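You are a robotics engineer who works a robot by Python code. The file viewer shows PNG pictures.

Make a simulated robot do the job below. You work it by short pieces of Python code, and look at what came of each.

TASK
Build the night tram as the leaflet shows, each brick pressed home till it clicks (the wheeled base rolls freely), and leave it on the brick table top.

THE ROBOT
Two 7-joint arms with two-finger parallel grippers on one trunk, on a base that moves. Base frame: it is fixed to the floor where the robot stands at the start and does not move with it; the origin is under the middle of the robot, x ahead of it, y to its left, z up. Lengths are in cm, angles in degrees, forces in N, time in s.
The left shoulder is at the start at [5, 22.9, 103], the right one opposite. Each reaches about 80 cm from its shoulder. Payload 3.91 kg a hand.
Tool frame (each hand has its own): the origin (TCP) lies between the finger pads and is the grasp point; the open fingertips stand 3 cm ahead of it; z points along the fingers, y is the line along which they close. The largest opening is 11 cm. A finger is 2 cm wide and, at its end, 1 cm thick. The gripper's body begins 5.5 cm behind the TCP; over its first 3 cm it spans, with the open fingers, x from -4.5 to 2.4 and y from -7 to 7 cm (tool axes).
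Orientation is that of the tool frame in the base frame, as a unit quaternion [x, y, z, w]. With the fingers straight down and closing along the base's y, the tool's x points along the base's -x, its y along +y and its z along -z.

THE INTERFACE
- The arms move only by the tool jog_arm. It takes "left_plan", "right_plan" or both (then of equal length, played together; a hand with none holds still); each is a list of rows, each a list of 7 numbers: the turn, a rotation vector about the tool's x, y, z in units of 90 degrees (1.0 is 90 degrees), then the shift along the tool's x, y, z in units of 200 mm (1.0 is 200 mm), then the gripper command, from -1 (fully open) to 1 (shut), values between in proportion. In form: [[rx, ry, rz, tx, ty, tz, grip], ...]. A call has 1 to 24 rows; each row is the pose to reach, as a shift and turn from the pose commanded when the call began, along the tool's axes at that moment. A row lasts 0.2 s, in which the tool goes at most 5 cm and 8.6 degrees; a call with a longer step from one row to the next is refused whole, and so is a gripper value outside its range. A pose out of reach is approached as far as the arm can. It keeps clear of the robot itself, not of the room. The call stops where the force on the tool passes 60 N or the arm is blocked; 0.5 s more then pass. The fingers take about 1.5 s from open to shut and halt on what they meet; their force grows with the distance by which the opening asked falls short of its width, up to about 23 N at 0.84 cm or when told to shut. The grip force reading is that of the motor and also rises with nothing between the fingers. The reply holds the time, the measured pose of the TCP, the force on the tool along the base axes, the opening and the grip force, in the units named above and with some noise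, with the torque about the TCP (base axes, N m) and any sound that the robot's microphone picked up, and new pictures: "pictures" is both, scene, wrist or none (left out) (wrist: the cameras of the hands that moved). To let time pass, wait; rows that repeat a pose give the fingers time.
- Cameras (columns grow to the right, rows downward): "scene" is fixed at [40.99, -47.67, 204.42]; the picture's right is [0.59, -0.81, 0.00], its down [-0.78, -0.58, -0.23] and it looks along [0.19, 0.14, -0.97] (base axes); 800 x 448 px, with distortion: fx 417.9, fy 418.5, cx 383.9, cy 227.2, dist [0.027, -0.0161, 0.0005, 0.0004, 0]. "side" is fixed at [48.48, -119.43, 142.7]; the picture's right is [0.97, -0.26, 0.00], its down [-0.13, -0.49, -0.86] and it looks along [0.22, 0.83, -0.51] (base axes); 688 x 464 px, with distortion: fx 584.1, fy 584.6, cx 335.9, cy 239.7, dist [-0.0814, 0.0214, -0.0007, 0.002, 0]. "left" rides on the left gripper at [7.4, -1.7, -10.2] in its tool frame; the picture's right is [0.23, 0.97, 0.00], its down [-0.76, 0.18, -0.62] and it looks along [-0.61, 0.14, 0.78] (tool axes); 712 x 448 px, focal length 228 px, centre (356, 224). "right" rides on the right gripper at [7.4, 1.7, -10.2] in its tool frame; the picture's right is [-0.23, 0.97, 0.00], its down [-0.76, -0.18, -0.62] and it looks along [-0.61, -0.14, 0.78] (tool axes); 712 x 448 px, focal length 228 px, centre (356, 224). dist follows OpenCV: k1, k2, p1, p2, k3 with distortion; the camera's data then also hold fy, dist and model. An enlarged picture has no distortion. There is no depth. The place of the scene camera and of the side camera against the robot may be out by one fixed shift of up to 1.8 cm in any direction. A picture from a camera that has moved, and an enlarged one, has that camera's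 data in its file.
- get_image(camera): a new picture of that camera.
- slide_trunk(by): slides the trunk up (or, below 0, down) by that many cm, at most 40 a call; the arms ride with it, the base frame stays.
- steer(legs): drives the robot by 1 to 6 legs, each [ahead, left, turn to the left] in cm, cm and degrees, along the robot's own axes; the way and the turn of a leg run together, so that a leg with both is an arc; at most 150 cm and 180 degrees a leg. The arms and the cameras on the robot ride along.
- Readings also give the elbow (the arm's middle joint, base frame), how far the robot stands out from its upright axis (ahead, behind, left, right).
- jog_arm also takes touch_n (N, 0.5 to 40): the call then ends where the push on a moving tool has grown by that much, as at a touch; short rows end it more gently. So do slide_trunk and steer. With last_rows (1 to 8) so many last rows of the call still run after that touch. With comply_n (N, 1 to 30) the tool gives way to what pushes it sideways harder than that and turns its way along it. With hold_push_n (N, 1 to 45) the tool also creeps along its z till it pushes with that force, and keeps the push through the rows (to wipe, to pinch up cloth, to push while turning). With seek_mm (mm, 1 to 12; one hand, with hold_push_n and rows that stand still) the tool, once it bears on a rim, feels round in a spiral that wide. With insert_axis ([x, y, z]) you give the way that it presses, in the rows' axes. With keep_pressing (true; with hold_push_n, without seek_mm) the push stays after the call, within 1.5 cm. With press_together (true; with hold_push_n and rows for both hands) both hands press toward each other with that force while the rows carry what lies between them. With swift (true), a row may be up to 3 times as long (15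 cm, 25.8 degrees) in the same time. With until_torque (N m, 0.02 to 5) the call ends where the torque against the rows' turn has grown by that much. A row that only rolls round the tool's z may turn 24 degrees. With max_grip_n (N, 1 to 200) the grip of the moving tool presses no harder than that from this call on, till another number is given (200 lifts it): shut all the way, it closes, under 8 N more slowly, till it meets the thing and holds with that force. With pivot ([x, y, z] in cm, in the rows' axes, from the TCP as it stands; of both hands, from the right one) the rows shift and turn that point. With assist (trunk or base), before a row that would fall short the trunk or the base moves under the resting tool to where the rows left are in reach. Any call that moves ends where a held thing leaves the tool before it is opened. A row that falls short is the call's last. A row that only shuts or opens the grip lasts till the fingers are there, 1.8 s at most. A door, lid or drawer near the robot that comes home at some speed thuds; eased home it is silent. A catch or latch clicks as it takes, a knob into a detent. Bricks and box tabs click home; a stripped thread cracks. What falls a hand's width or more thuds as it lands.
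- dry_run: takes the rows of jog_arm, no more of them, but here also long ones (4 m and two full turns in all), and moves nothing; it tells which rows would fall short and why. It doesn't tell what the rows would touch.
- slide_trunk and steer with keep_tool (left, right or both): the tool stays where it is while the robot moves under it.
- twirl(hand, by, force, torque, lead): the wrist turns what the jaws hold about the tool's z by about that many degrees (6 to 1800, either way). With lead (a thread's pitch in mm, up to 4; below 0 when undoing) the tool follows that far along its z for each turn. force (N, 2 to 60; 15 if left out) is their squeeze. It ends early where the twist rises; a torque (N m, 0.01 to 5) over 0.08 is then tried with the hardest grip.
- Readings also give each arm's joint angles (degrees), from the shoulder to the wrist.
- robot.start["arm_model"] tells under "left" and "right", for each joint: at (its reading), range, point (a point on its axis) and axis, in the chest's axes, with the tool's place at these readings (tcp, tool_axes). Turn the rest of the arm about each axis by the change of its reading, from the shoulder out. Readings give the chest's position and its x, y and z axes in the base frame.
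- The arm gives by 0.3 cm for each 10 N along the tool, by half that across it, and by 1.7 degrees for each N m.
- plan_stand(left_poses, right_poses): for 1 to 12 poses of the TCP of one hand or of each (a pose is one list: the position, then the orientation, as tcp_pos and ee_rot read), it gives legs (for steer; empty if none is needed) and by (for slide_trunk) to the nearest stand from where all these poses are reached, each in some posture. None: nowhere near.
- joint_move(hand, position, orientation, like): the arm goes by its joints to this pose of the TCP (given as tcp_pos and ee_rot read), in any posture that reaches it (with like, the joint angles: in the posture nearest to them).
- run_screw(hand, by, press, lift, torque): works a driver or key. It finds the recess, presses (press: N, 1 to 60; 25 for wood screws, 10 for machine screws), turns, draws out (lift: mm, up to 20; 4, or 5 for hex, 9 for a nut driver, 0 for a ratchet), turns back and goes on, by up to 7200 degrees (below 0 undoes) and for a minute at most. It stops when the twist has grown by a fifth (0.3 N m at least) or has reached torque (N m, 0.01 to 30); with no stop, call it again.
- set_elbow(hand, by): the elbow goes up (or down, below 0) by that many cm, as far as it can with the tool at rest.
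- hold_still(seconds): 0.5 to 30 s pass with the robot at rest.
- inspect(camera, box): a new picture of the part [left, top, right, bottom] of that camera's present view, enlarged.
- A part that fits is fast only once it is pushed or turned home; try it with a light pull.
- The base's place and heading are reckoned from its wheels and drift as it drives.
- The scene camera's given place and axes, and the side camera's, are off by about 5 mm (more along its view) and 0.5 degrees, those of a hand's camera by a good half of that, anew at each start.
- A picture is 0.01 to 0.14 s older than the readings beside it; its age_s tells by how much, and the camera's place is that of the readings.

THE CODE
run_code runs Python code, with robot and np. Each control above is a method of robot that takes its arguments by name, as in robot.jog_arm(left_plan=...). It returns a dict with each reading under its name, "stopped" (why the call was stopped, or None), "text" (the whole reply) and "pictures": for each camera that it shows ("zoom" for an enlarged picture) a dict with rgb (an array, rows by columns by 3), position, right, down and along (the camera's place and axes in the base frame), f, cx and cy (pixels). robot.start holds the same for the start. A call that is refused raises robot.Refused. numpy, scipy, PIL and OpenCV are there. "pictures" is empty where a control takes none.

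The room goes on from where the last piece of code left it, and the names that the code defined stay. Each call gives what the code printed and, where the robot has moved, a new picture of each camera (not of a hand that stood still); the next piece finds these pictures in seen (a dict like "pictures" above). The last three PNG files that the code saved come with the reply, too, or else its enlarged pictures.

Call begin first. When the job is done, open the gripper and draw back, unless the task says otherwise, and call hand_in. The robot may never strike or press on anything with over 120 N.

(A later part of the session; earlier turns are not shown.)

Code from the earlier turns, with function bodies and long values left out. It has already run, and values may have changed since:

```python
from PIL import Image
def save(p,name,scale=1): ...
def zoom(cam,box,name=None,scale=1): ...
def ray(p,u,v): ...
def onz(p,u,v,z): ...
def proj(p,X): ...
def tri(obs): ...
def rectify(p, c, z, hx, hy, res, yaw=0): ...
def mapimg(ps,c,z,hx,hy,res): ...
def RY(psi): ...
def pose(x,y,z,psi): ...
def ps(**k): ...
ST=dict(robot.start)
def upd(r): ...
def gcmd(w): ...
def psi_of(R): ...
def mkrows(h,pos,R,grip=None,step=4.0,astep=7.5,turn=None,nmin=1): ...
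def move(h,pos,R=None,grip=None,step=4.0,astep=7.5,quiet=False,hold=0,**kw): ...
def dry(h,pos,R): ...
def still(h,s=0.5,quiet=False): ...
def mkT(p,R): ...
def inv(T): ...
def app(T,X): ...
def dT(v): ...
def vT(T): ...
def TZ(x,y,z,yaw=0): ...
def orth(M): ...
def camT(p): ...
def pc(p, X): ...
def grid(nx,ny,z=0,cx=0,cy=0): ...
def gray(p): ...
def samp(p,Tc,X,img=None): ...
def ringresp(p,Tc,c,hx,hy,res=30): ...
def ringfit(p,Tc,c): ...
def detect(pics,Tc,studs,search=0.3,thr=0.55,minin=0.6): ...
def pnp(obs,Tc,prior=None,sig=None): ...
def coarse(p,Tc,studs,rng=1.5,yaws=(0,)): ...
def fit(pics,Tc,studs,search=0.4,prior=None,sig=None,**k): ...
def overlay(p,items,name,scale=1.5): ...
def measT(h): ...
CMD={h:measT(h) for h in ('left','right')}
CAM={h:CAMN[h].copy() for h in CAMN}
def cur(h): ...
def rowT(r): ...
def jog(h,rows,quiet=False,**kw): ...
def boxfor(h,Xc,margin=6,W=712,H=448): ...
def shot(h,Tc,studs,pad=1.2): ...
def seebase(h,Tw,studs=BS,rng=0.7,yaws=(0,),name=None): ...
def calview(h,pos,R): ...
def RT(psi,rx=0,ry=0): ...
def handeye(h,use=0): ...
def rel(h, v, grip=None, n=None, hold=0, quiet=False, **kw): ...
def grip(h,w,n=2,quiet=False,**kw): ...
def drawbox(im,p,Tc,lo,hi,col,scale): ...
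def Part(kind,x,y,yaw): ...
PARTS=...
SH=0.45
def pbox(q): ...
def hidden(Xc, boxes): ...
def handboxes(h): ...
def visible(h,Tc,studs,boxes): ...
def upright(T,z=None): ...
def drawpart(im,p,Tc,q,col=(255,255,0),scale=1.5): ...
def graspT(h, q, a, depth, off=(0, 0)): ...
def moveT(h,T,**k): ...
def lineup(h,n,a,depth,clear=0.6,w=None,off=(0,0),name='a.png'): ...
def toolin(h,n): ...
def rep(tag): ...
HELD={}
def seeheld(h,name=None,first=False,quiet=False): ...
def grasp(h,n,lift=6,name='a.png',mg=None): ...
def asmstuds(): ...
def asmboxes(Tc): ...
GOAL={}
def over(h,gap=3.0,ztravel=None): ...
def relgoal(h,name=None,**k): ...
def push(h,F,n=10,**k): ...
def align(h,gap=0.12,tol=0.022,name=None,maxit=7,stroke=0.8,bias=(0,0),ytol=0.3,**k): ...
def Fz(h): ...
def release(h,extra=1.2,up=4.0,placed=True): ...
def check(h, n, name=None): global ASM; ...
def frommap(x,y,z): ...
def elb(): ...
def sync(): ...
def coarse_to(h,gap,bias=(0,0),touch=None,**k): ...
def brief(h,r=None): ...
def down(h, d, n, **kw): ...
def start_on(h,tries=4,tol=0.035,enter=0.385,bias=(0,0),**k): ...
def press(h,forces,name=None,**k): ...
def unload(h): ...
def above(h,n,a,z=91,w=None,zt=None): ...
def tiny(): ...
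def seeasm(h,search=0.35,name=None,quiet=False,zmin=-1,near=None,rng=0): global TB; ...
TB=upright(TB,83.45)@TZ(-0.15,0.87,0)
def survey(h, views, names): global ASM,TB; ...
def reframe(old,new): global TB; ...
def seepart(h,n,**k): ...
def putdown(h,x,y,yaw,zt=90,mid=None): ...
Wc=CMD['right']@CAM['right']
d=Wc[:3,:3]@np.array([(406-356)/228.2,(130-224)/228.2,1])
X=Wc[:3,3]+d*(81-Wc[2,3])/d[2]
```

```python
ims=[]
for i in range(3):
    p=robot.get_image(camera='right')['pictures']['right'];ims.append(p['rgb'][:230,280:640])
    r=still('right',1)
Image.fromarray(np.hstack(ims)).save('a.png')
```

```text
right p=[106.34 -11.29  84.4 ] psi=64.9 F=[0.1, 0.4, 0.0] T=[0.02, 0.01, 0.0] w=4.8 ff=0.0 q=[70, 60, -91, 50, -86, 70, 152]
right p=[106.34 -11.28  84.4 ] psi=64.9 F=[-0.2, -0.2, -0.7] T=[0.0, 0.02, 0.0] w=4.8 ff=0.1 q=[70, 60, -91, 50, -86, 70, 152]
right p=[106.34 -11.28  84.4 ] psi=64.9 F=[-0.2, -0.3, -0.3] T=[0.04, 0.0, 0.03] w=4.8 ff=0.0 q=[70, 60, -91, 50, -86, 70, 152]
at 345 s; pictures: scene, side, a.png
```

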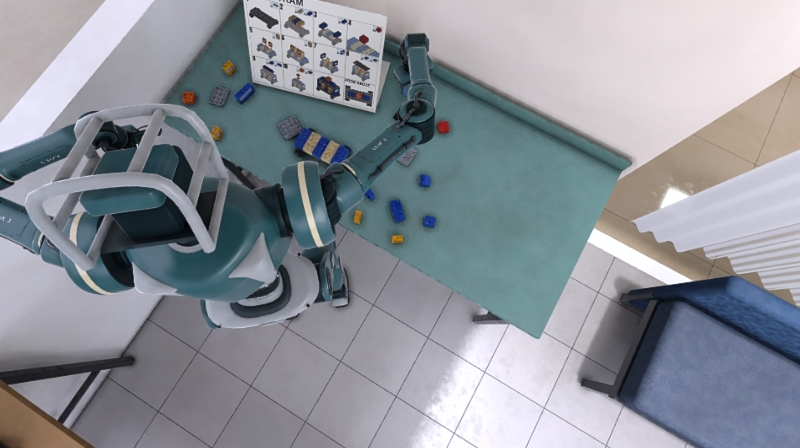

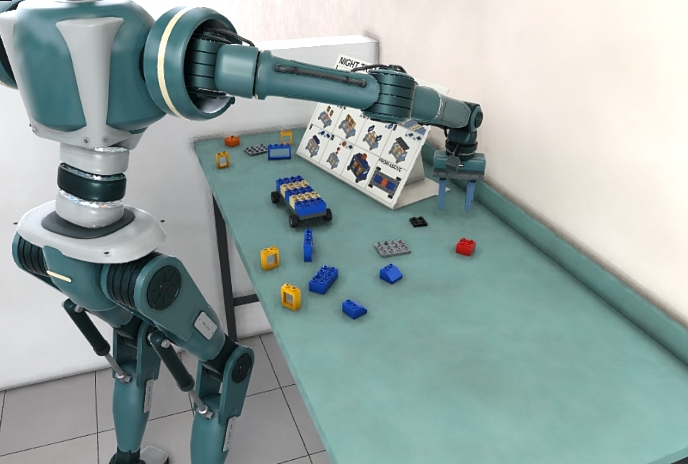

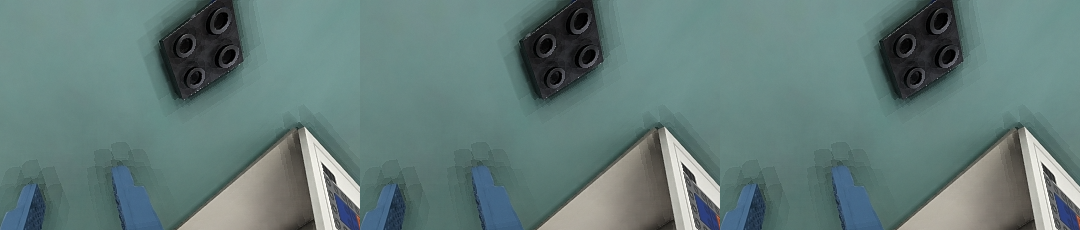

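```python
def px2w(h,u,v,z):
    Wc=CMD[h]@CAM[h];d=Wc[:3,:3]@np.array([(u-356)/228.2,(v-224)/228.2,1]);return Wc[:3,3]+d*(z-Wc[2,3])/d[2]
P4=np.array([px2w('right',280+u,v,81) for u,v in [(185,45),(221,21),(229,57),(196,77)]]);print(P4)
X=P4.mean(0);dd=P4[2]-P4[3];yaw=np.degrees(np.arctan2(dd[1],dd[0]));yaw=(yaw+25+45)%90-45-25;print(X,yaw)
PARTS['black']['T']=TZ(X[0],X[1],81,yaw)
down('right',-3,4,quiet=True)
above('right','black',90,z=87.5,w=4.8)
lineup('right','black',90,0.5,clear=0.9)
```

```text
[[ 97.545 -14.058  81.   ]
 [ 95.911 -13.877  81.   ]
 [ 96.016 -12.257  81.   ]
 [ 97.604 -12.439  81.   ]]
[ 96.769 -13.158  81.   ] -6.560095694838623
right p=[ 96.81 -13.21  87.56] psi=83.7 F=[0.0, 0.0, -0.2] T=[0.03, -0.01, -0.01] w=4.8 ff=0.0 q=[71, 79, -92, 88, -93, 69, 154]
black n 4 / 4 e 0.0012 world [ 96.794 -13.149  80.872  -0.026  -0.003  -3.744]
  err [ 0.024  0.12  -0.056 -0.001 -0.041 -0.198]
  err [ 0.037 -0.015 -0.029 -0.001 -0.041 -0.179]
right p=[ 96.79 -13.07  84.82] psi=86.2 F=[0.0, -0.4, -0.2] T=[-0.01, -0.01, -0.01] w=4.8 ff=0.0 q=[68, 77, -93, 85, -93, 66, 151]
at 349 s; pictures: scene, right, side, a.png
```

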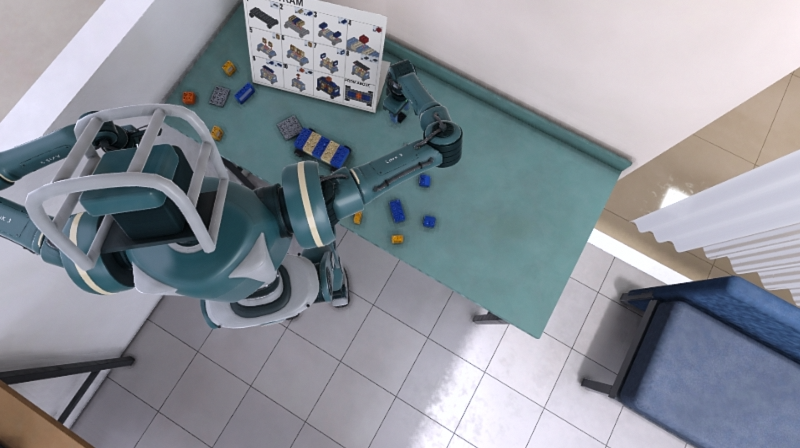

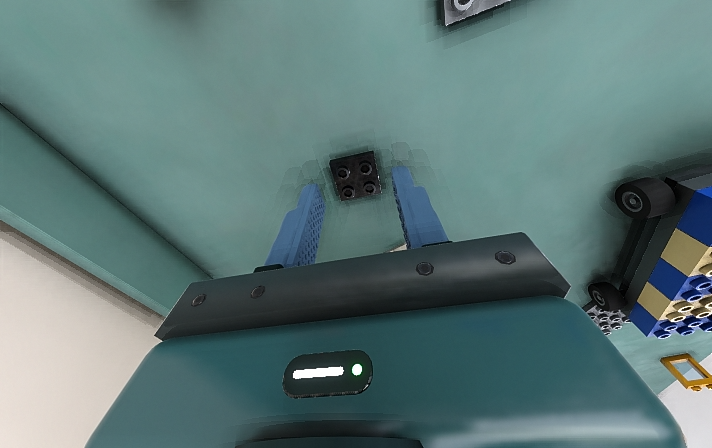

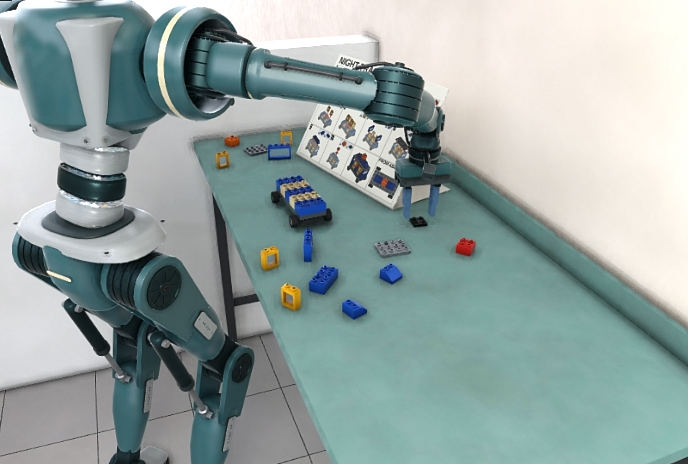

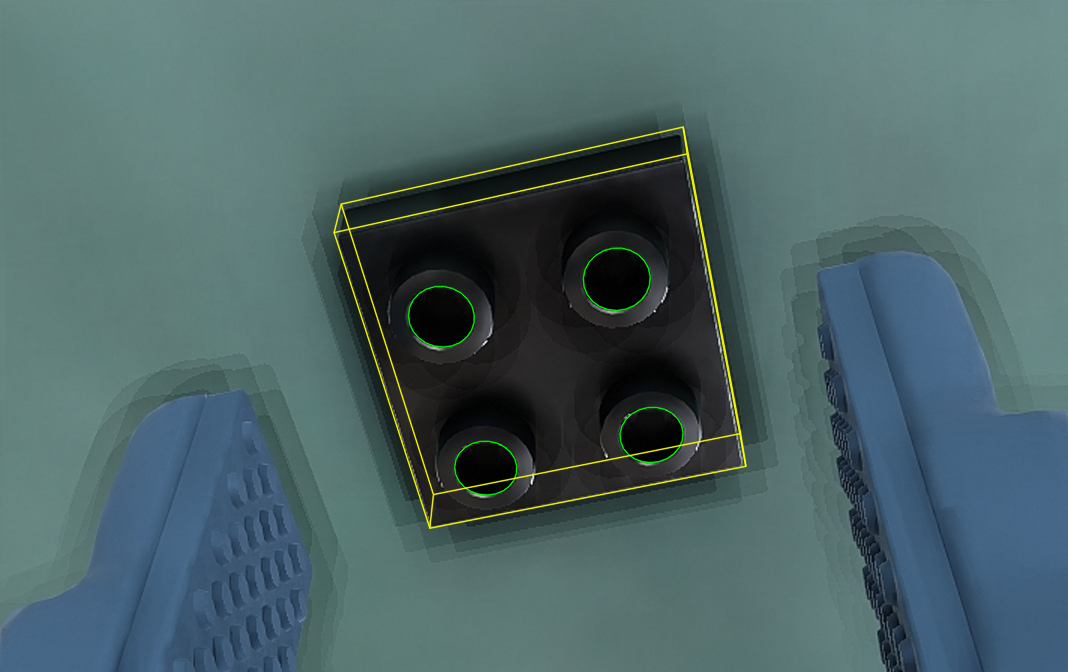

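```python
def graspflat(h,n,lift=6,name='a.png',back=0.06):
    q=PARTS[n]
    seepart(h,n,rng=0.3)
    r=moveT(h,upright(q['T'])@TZ(0,0,0.35)@q['G'],step=0.5,touch_n=4,hold=1,quiet=True)
    if r['stopped']: raise RuntimeError('touched on the way down')
    r=down(h,0.9,18,touch_n=2.5,hold=1)
    Tt=seepart(h,n,rng=0.3);print('  at touch',vT(q['G']@Tt),'table at tool z',app(Tt,[0,0,-SH-q['h']])[2])
    if back: down(h,-back,1,hold=2,quiet=True)
    Tt=seepart(h,n,rng=0.3);q['Tt0']=Tt
    print('  before closing',vT(q['G']@Tt))
    grip(h,None,n=2);still(h,0.5,True)
    rel(h,[0,0,-lift],n=6,hold=1)
    HELD[h]=(n,Tt);seeheld(h,name)
graspflat('right','black',lift=5,back=0.03)
move('right',[90,-17,90],86,quiet=True,step=3)
putdown('right',84,-14.5,45)
```

```text
right p=[ 96.85 -13.16  83.03] psi=86.6 F=[0.2, -0.7, -0.2] T=[-0.02, -0.04, 0.03] w=4.8 ff=0.2 q=[66, 75, -93, 83, -93, 63, 150] | stopped in row 12 (right hand): touch
  at touch [ 0.029 -0.005  0.079  0.195  0.018 -0.244] table at tool z 3.1608220430614744
  before closing [ 0.019 -0.014  0.075  0.174  0.011 -0.248]
right p=[ 96.85 -13.15  83.03] psi=86.6 F=[0.2, 0.3, 1.5] T=[0.02, -0.02, -0.02] w=3.1 ff=22.4 q=[66, 75, -93, 83, -93, 63, 150]
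right p=[ 96.69 -13.2   88.07] psi=86.5 F=[-0.1, -0.7, 0.0] T=[-0.02, 0.0, 0.02] w=3.1 ff=22.9 q=[70, 79, -90, 88, -93, 70, 151]
held black 4 e 0.0014 dev from plan (part frame) [ 0.011 -0.016  0.062  0.626  0.316  0.111]
right p=[ 83.74 -14.47  83.07] psi=134.9 F=[1.2, 0.0, 0.8] T=[-0.03, -0.02, 0.01] w=3.1 ff=23.3 q=[58, 86, -92, 115, -109, 60, 127] | stopped in row 10 (right hand): touch
  unloaded F [1.2, 0.0, 0.8]
right p=[ 83.74 -14.56  87.  ] psi=134.9 F=[0.3, -0.1, -0.4] T=[0.0, 0.02, -0.03] w=4.61 ff=0.1 q=[60, 90, -89, 119, -105, 65, 125]
black n 4 / 4 e 0.0023 world [ 83.75  -14.443  80.959   0.036   0.005  44.748]
at 367 s; pictures: scene, right, side, a.png
```

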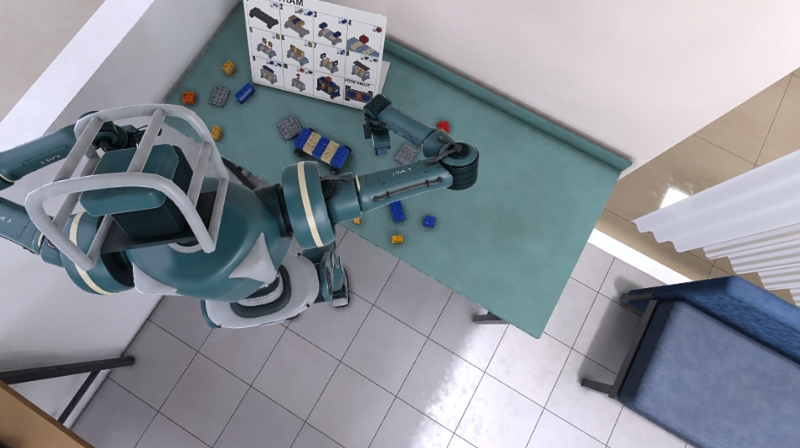

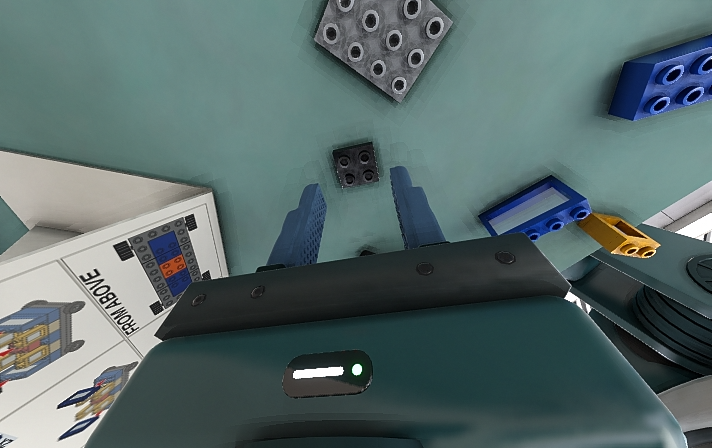

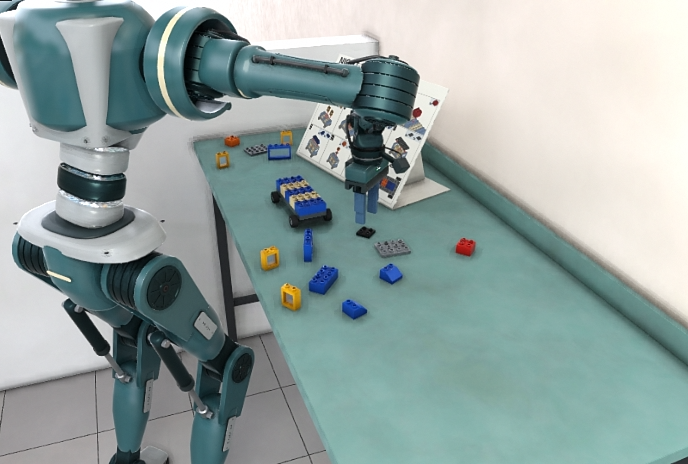

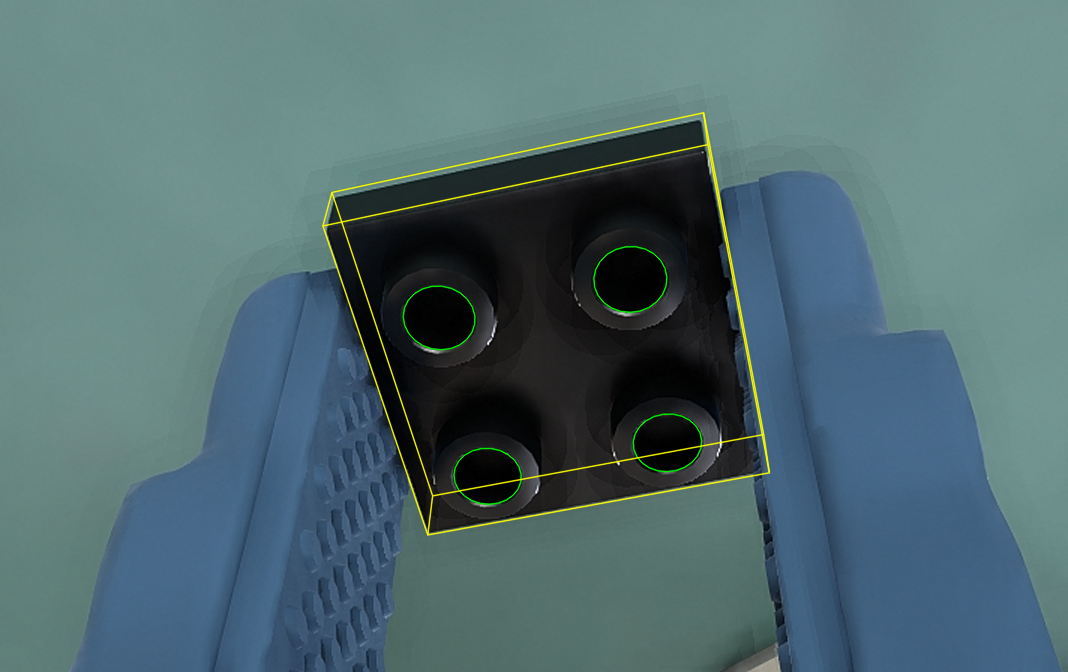

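```python
move('right',[86,-22,92],134,quiet=True)
above('right','red',-180,z=89,zt=92,w=4.8)
lineup('right','red',-180,1.2,name=None)
grasp('right','red',lift=8,name='a.png')
move('right',[84,-25,97],-90,step=3,astep=6)
r=upd(robot.steer(legs=[[0,0,-48.5],[0,9.5,0]],keep_tool='right'));print(r['stopped'],ST['robot x, y, heading'],ST['chest position']);sync();brief('right');brief('left');print(elb())
```

```text
right p=[101.52 -27.09  89.09] psi=-136.1 F=[0.1, 0.5, -1.6] T=[-0.01, 0.0, -0.01] w=4.8 ff=0.0 q=[57, 90, -80, 77, -85, 68, -10]
red n 4 / 4 e 0.0019 world [101.39  -26.902  82.233  -0.006   0.025  43.886]
  err [-0.057  0.079 -0.027 -0.037  0.016  0.147]
  err [ 0.033 -0.004 -0.043 -0.037  0.016  0.128]
right p=[101.48 -27.04  85.95] psi=-136.1 F=[-0.9, -0.2, -0.2] T=[0.01, 0.0, -0.03] w=4.8 ff=0.0 q=[55, 87, -82, 73, -83, 64, -12]
right p=[101.53 -27.04  83.81] psi=-136.1 F=[-0.6, 0.4, 0.1] T=[0.03, 0.01, 0.02] w=4.8 ff=0.1 q=[53, 85, -83, 71, -82, 61, -13]
  before closing [-0.068  0.041 -0.15  -0.108  0.04  -0.079]
right p=[101.54 -27.04  83.81] psi=-136.6 F=[-0.1, 0.4, -0.7] T=[0.01, -0.01, -0.01] w=3.07 ff=23.4 q=[53, 85, -83, 71, -82, 61, -12]
right p=[101.54 -27.04  83.81] psi=-136.6 F=[0.4, 0.0, 0.2] T=[-0.02, 0.0, 0.06] w=3.07 ff=22.9 q=[53, 85, -83, 71, -82, 61, -12]
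right p=[101.5  -26.83  91.75] psi=-136.6 F=[1.0, 0.6, 0.0] T=[-0.01, -0.04, 0.02] w=3.07 ff=22.7 q=[58, 91, -76, 78, -85, 72, -10]
held red 4 e 0.0014 dev from plan (part frame) [-0.102  0.02  -0.17  -0.694  0.555  0.243]
right p=[ 83.9  -25.01  96.94] psi=-90.0 F=[-0.9, -0.5, 0.9] T=[0.02, -0.02, -0.01] w=3.07 ff=23.6 q=[59, 116, -78, 125, -88, 69, -32]
None [32.55, -0.7, -0.1] [32.16, -0.67, 119.79]
right p=[ 84.15 -25.05  96.7 ] psi=-89.5 F=[0.1, -0.9, -0.8] T=[-0.02, 0.03, 0.02] w=3.07 ff=23.4 q=[73, 43, -72, 87, -103, 96, -49]
left p=[ 64.01  19.77 102.06] psi=90.2 F=[0.1, -0.2, 0.4] T=[0.01, -0.04, 0.03] w=7.65 ff=0.1 q=[100, 60, -97, 136, -86, 88, -14]
(18.6, array([ 54.45,  48.07, 122.47]))
at 389 s; pictures: scene, right, left, side, a.png
```

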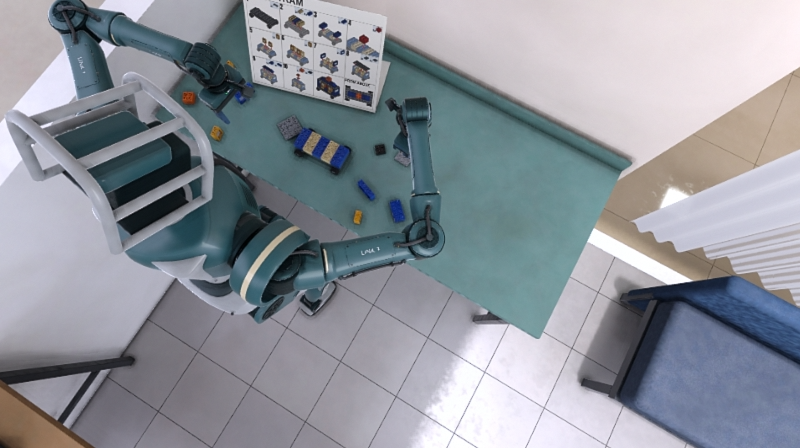

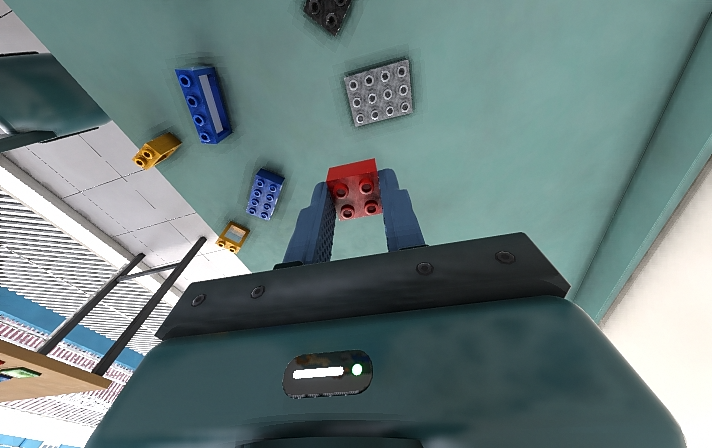

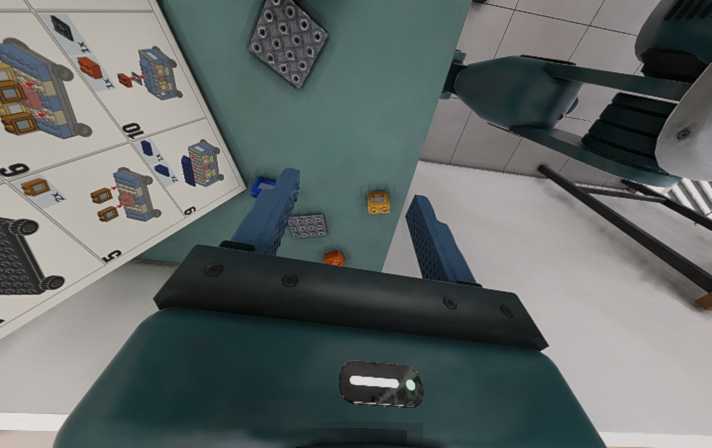

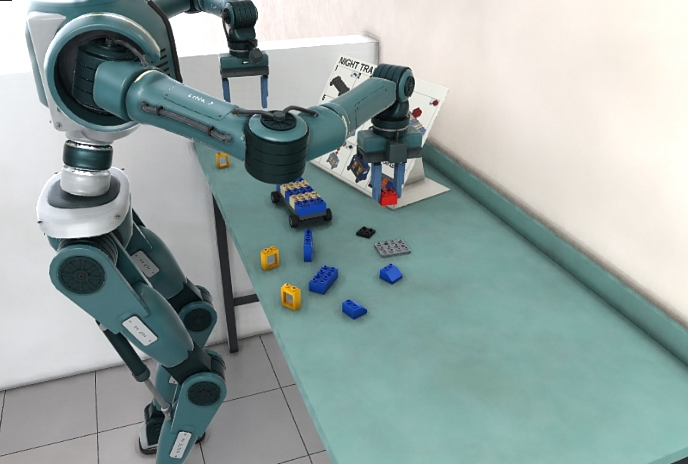

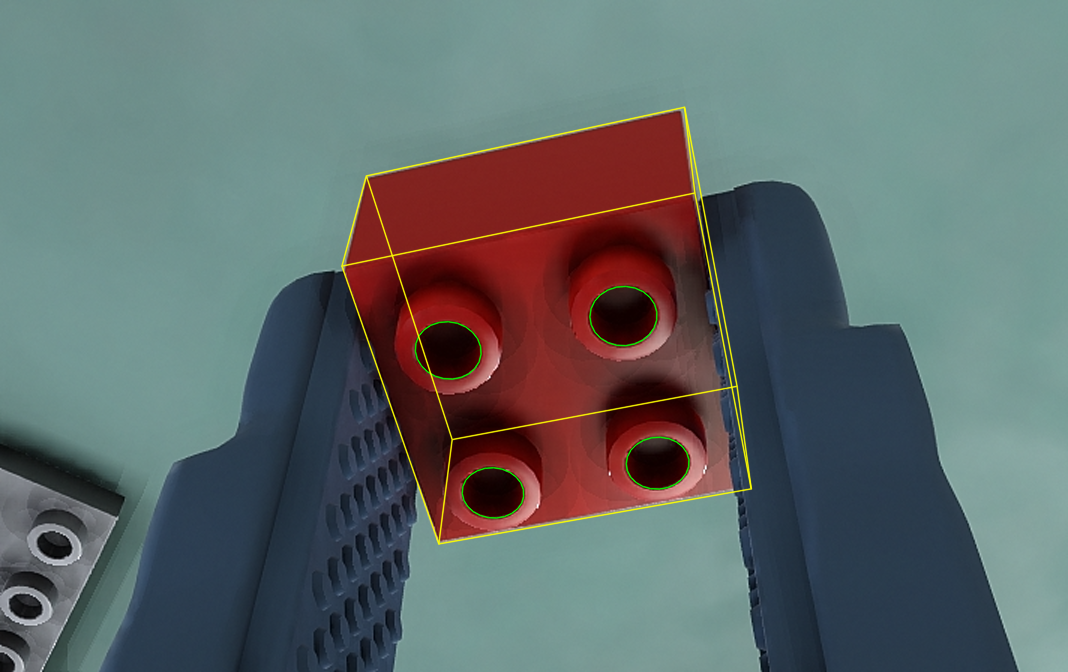

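```python
def seeheld(h,name=None,first=False,quiet=False):
    n,Tt=HELD[h];q=PARTS[n];Tc=inv(CAM[h])@Tt
    p=shot(h,Tc,np.vstack([grid(q['nx'],q['ny']),grid(q['nx'],q['ny'],-q['h']-SH)]),pad=1.3)
    pr=inv(CAM[h])@q['Tt0']
    ns=len(q['studs'])
    sig=[3,3,.3,1.5,1.5,3] if ns>=8 else ([3,3,.2,.4,.4,1.5] if q['ny']>1 and ns==4 else [3,3,.1,.3,.4,1.0])
    Tc2,obs,e=fit([p],Tc,q['studs'],search=0.35,prior=pr,sig=sig)
    if Tc2 is None:
        overlay(p,[(Tc,q['studs'],obs,(0,255,0))],'a.png'); raise RuntimeError('held part not found')
    Tt=CAM[h]@Tc2;HELD[h]=(n,Tt)
    if not quiet: print('held',n,len(obs),'e',round(e.mean(),4),'dev from plan (part frame)',vT(q['G']@Tt))
    if name:
        im=overlay(p,[(Tc2,q['studs'],obs,(0,255,0))],None);drawpart(im,p,Tc2,q);Image.fromarray(im).save(name)
    return Tt
old=PARTS['g34R']['T'].copy();seepart('right','g34R',rng=1.4);new=PARTS['g34R']['T'].copy()
reframe(old,new);PARTS['g34R']['T']=new
r=upd(robot.set_elbow(hand='right',by=6));print(ST['right_elbow'])
GOAL['red']=TZ(0,0,3.84,90)
print(vT(TB))
over('right',3.5)
seeheld('right');seeasm('right',search=0.7,name='a.png');
```

```text
g34R n 12 / 12 e 0.0016 world [ 87.148 -22.181  80.879   0.037  -0.007   1.078]
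frame shift [ 0.027 -0.384  0.     0.     0.     0.341]
[60.78, -43.6, 118.88]
[72.504 -0.145 83.471  0.025 -0.26   7.769]
right p=[72.55 -0.04 92.89] psi=-82.5 F=[-0.7, 0.1, 0.3] T=[0.0, -0.01, -0.03] w=3.07 ff=22.6 q=[84, 15, -98, 98, -97, 81, -14]
held red 4 e 0.0044 dev from plan (part frame) [-0.079  0.017 -0.139 -0.169  0.269  0.068]
asm 23 / 23 e 0.0049 0.0098 world [72.54  -0.228 83.509  0.169  0.283  7.936] moved [ 0.024 -0.087  0.038  0.167]
at 394 s; pictures: scene, right, side, a.png
```

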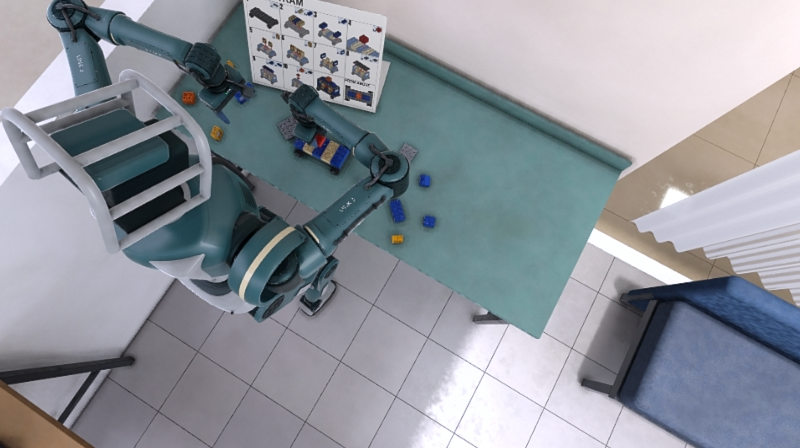

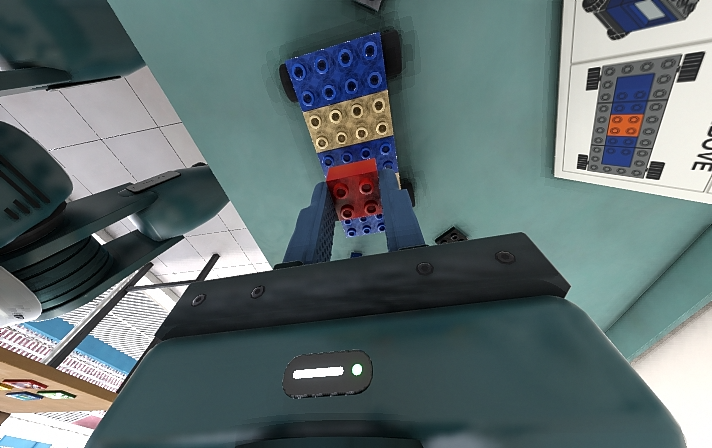

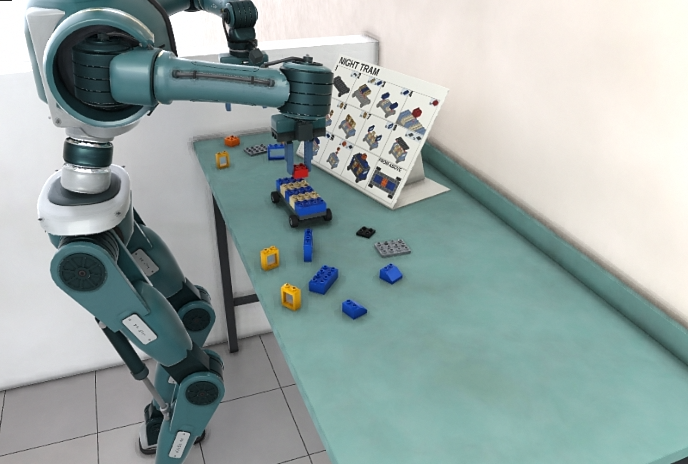

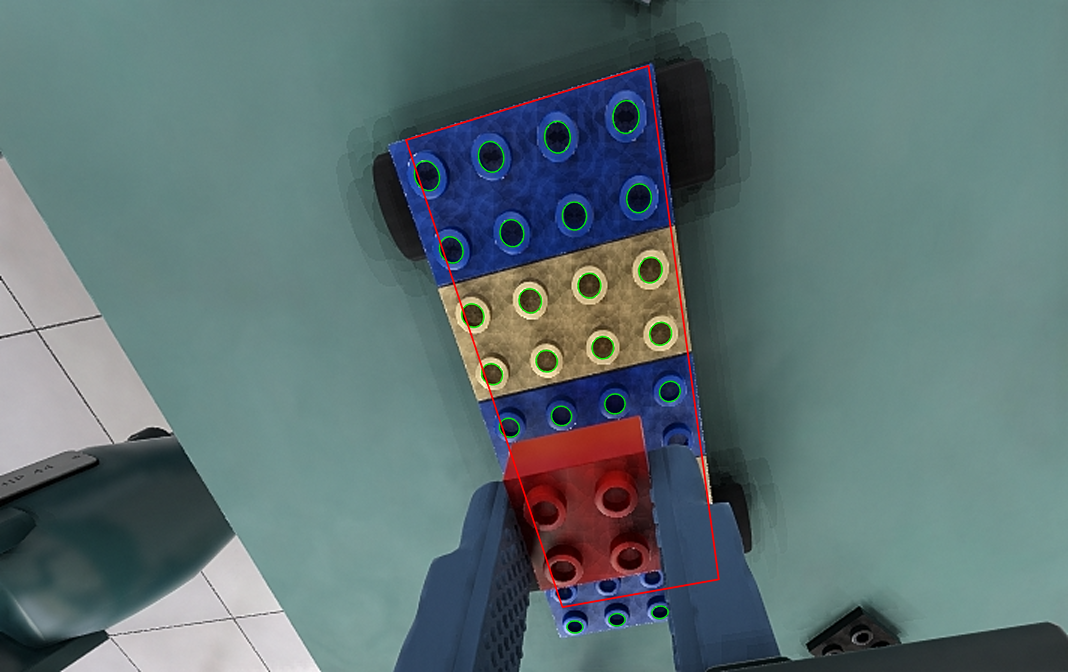

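```python
coarse_to('right',0.6);seeheld('right')
ok=False
if start_on('right',enter=0.39,tries=1): ok=press('right',[12,16,21],name='a.png')
zoom('side',[270,165,345,230],'c.png',1.5);
```

```text
held red 4 e 0.0042 dev from plan (part frame) [-0.077  0.017 -0.138 -0.16   0.248  0.076]
asm 25 / 25 e 0.0064 0.0137 world [72.551 -0.212 83.482  0.064 -0.025  7.837] moved [ 0.012  0.019 -0.024 -0.111]
  bottom xy [-0.025  0.017] gap 0.609 ang [ 0.281 -0.103  0.116]
  bottom xy [0.05  0.042] gap 0.116 ang [-0.161 -0.391  0.119]
  bottom xy [-0.02  -0.055] gap 0.119 ang [-0.071  0.307  0.127]
  bottom xy [ 0.033 -0.045] gap 0.118 ang [0.062 0.265 0.127]
right p=[72.48 -0.18 89.19] psi=-82.1 F=[0.7, -0.1, 1.2] T=[0.06, -0.02, 0.01] w=3.07 ff=23.5 q=[80, 14, -101, 96, -101, 78, -14] | stopped in row 9 (right hand): touch
  above seat [-0.042 -0.001  0.33  -0.222 -0.047  0.049] slip [-0.077  0.017 -0.136 -0.16   0.254  0.047] base [72.449 -0.224 83.434 -0.142  0.203  7.863]
right p=[72.49 -0.1  88.96] psi=-82.1 F=[-0.2, 0.5, 11.4] T=[-0.04, -0.01, 0.03] w=3.07 ff=22.7 q=[80, 14, -101, 96, -101, 77, -14] | heard: click
  above seat [-0.043  0.002  0.023 -0.315 -0.143  0.019] slip [-0.077  0.017 -0.136 -0.155  0.26   0.011] base [72.47  -0.117 83.511  0.074  0.132  7.857]
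CLICK at 12
at 406 s; pictures: scene, right, side, a.png, c.png
```

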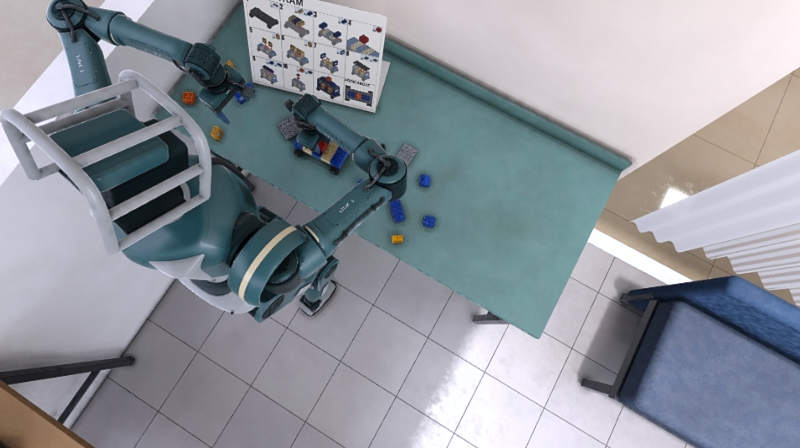

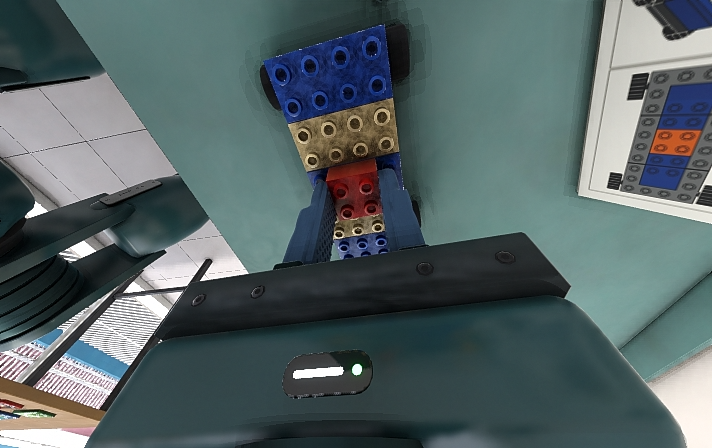

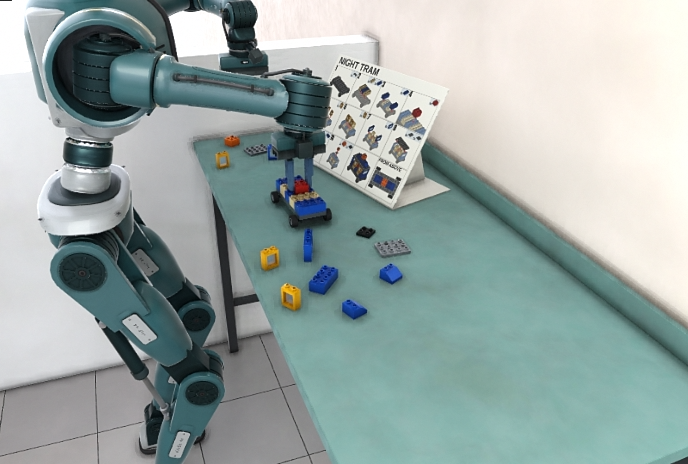

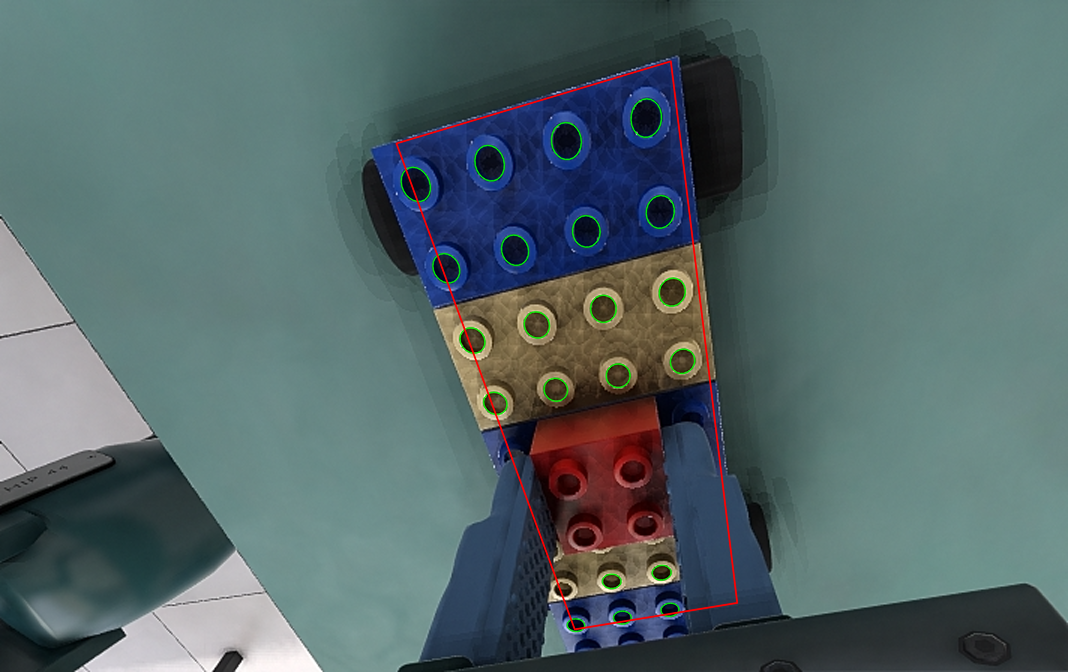

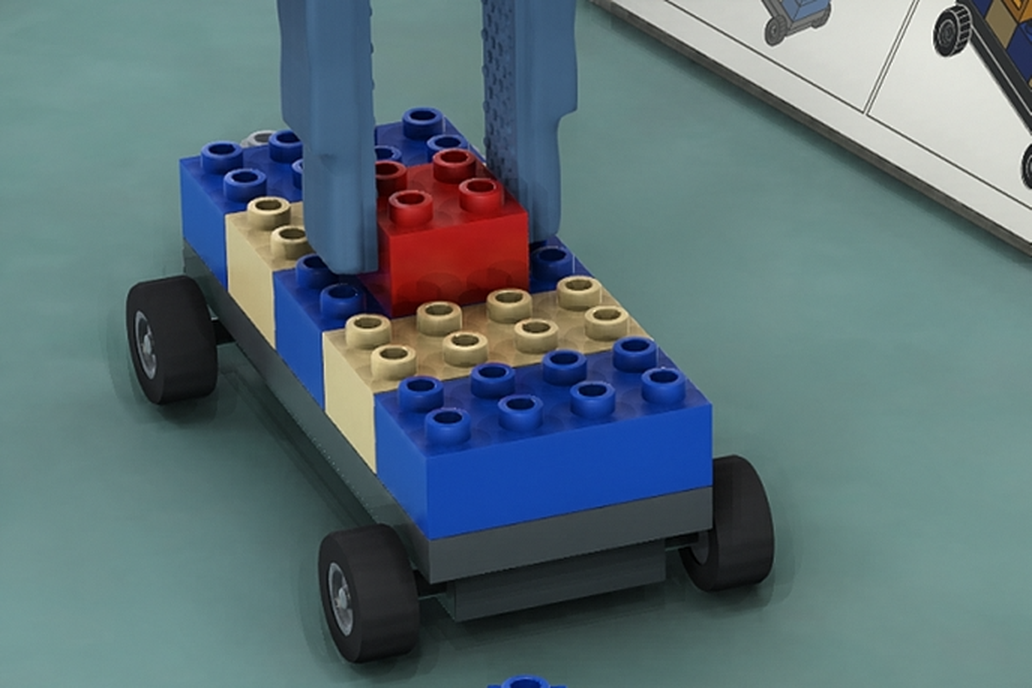

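```python
push('right',18,5);relgoal('right')
release('right');check('right','red')
above('right','yC',-90,z=92,zt=95,w=4.8)
lineup('right','yC',-90,1.5,clear=0.9,name='a.png')
grasp('right','yC',lift=9,name='b.png')
```

```text
right p=[72.46  0.06 89.05] psi=-82.1 F=[-1.1, -0.5, 16.6] T=[-0.06, 0.02, 0.01] w=3.07 ff=22.6 q=[80, 14, -101, 96, -101, 77, -14]
  above seat [-0.037  0.001  0.03  -0.326 -0.148  0.031] slip [-0.076  0.016 -0.134 -0.175  0.255  0.016] base [72.441  0.037 83.596  0.074  0.124  7.85 ]
  unloaded F [1.1, 0.1, 3.3]
right p=[72.45 -0.22 92.72] psi=-82.0 F=[-0.3, -0.6, 0.4] T=[-0.02, 0.02, 0.02] w=4.36 ff=0.0 q=[83, 15, -98, 98, -98, 81, -14]
asm 33 / 34 e 0.0085 0.0299 world [72.597 -0.257 83.649  0.383 -0.202  7.843] moved [ 0.115 -0.313  0.053 -0.007]
  seat of red [-0.038  0.007  0.022 -0.194 -0.302 -0.047] 29 4
right p=[ 61.73 -21.95  91.75] psi=-67.7 F=[0.1, -0.8, 0.4] T=[0.0, -0.01, 0.03] w=4.76 ff=0.0 q=[83, 62, -106, 137, -108, 78, -36]
yC n 2 / 2 e 0.0006 world [ 61.597 -22.109  84.223  -0.      0.002  22.088]
  err [0.065 0.062 0.128 0.    0.    0.078]
  err [ 0.044 -0.075  0.041  0.    -0.     0.072]
  err [-0.052 -0.032 -0.058  0.    -0.     0.004]
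right p=[ 61.55 -21.99  88.13] psi=-67.8 F=[0.2, 0.1, -0.9] T=[0.04, 0.0, 0.0] w=4.76 ff=0.0 q=[78, 61, -109, 133, -116, 73, -34]
right p=[ 61.56 -22.32  85.06] psi=-68.4 F=[0.3, 0.3, -0.4] T=[-0.02, 0.0, -0.05] w=4.76 ff=0.0 q=[74, 59, -111, 130, -120, 70, -34]
  before closing [ 0.008  0.049  0.129 -0.024 -0.017  0.364]
right p=[ 61.56 -22.31  85.07] psi=-68.4 F=[0.0, -0.7, 0.3] T=[0.01, -0.01, -0.01] w=3.09 ff=23.0 q=[74, 59, -110, 130, -120, 70, -34]
right p=[ 61.56 -22.31  85.07] psi=-68.4 F=[0.7, 0.9, -0.5] T=[-0.01, 0.02, -0.02] w=3.09 ff=22.6 q=[74, 59, -110, 130, -120, 70, -34]
right p=[ 61.46 -22.22  94.15] psi=-68.4 F=[0.4, -1.1, 0.6] T=[0.02, 0.04, 0.0] w=3.09 ff=22.8 q=[86, 64, -104, 139, -104, 80, -35]
held yC 2 e 0.0013 dev from plan (part frame) [-0.033  0.034  0.104 -0.024 -0.043  0.235]
at 421 s; pictures: scene, right, side, a.png, b.png
```

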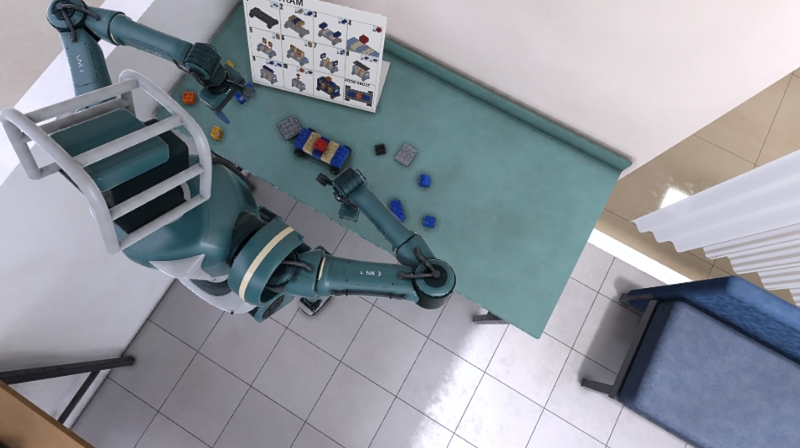

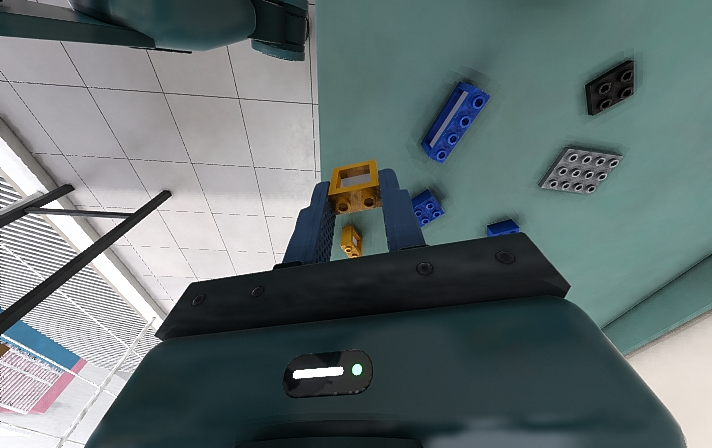

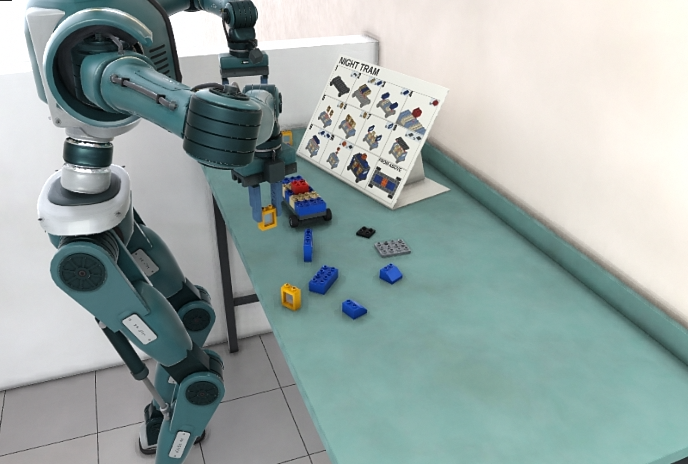

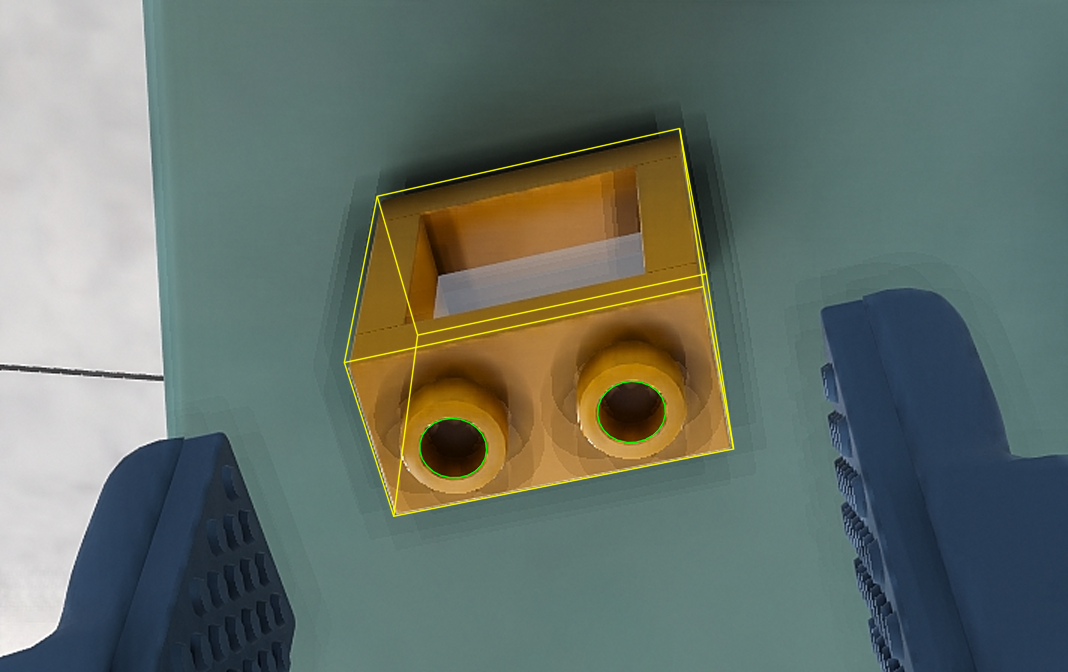

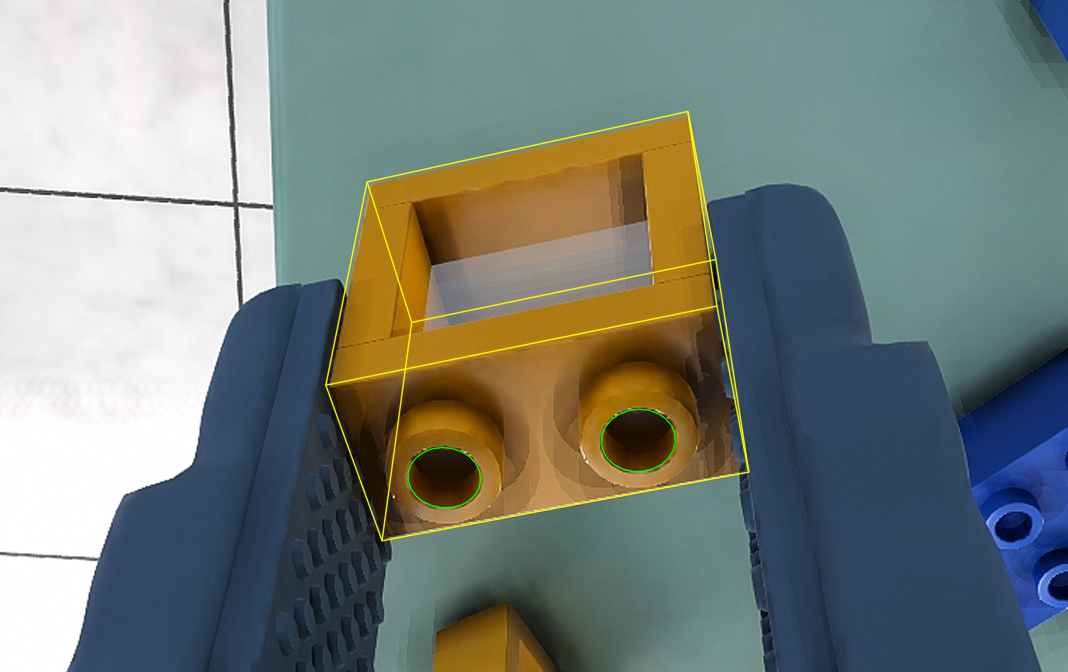

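```python
GOAL['yC']=TZ(2.4,-3.2,5.76,90)
over('right',3.0,ztravel=95)
seeheld('right');seeasm('right',search=0.5,name='a.png')
coarse_to('right',2.2,(-0.15,-0.15));coarse_to('right',0.6,(-0.15,-0.15),touch=3)
seeheld('right')
ok=start_on('right',enter=0.39,tries=1)
seeasm('right',name='b.png')
zoom('side',[270,160,345,225],'c.png',1.5);
```

```text
right p=[75.46 -3.1  94.  ] psi=7.7 F=[-0.7, -0.8, -0.8] T=[-0.03, 0.0, 0.0] w=3.09 ff=22.9 q=[88, 19, -100, 96, -93, 80, -110]
held yC 2 e 0.0036 dev from plan (part frame) [-0.043  0.003  0.045 -0.024 -0.058  0.337]
asm 38 / 38 e 0.0062 0.0168 world [72.533 -0.143 83.45   0.358 -0.092  8.066] moved [-0.048  0.122 -0.199  0.223]
held yC 2 e 0.003 dev from plan (part frame) [-0.043  0.016  0.062 -0.024 -0.07   0.156]
asm 35 / 35 e 0.0062 0.0157 world [72.562 -0.274 83.533  0.178 -0.028  7.798] moved [-0.001 -0.085  0.078 -0.328]
  bottom xy [-0.056 -0.145] gap 0.554 ang [-0.103 -0.415  0.206]
  bottom xy [-0.011 -0.006] gap 0.043 ang [ 0.092  0.265 -0.139]
right p=[75.35 -3.08 90.61] psi=7.6 F=[-0.7, 0.6, 0.0] T=[0.01, 0.0, 0.03] w=3.09 ff=23.1 q=[84, 18, -102, 95, -97, 77, -110] | stopped in row 9 (right hand): touch
  above seat [-0.005  0.     0.297  0.106  0.247 -0.062] slip [-0.041  0.013  0.058 -0.024 -0.066  0.213] base [72.523 -0.242 83.479  0.321  0.006  7.841]
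asm 35 / 35 e 0.0067 0.0145 world [72.523 -0.241 83.479  0.329  0.024  7.845] moved [0.    0.    0.    0.004]
at 432 s; pictures: scene, right, side, a.png, b.png, c.png
```

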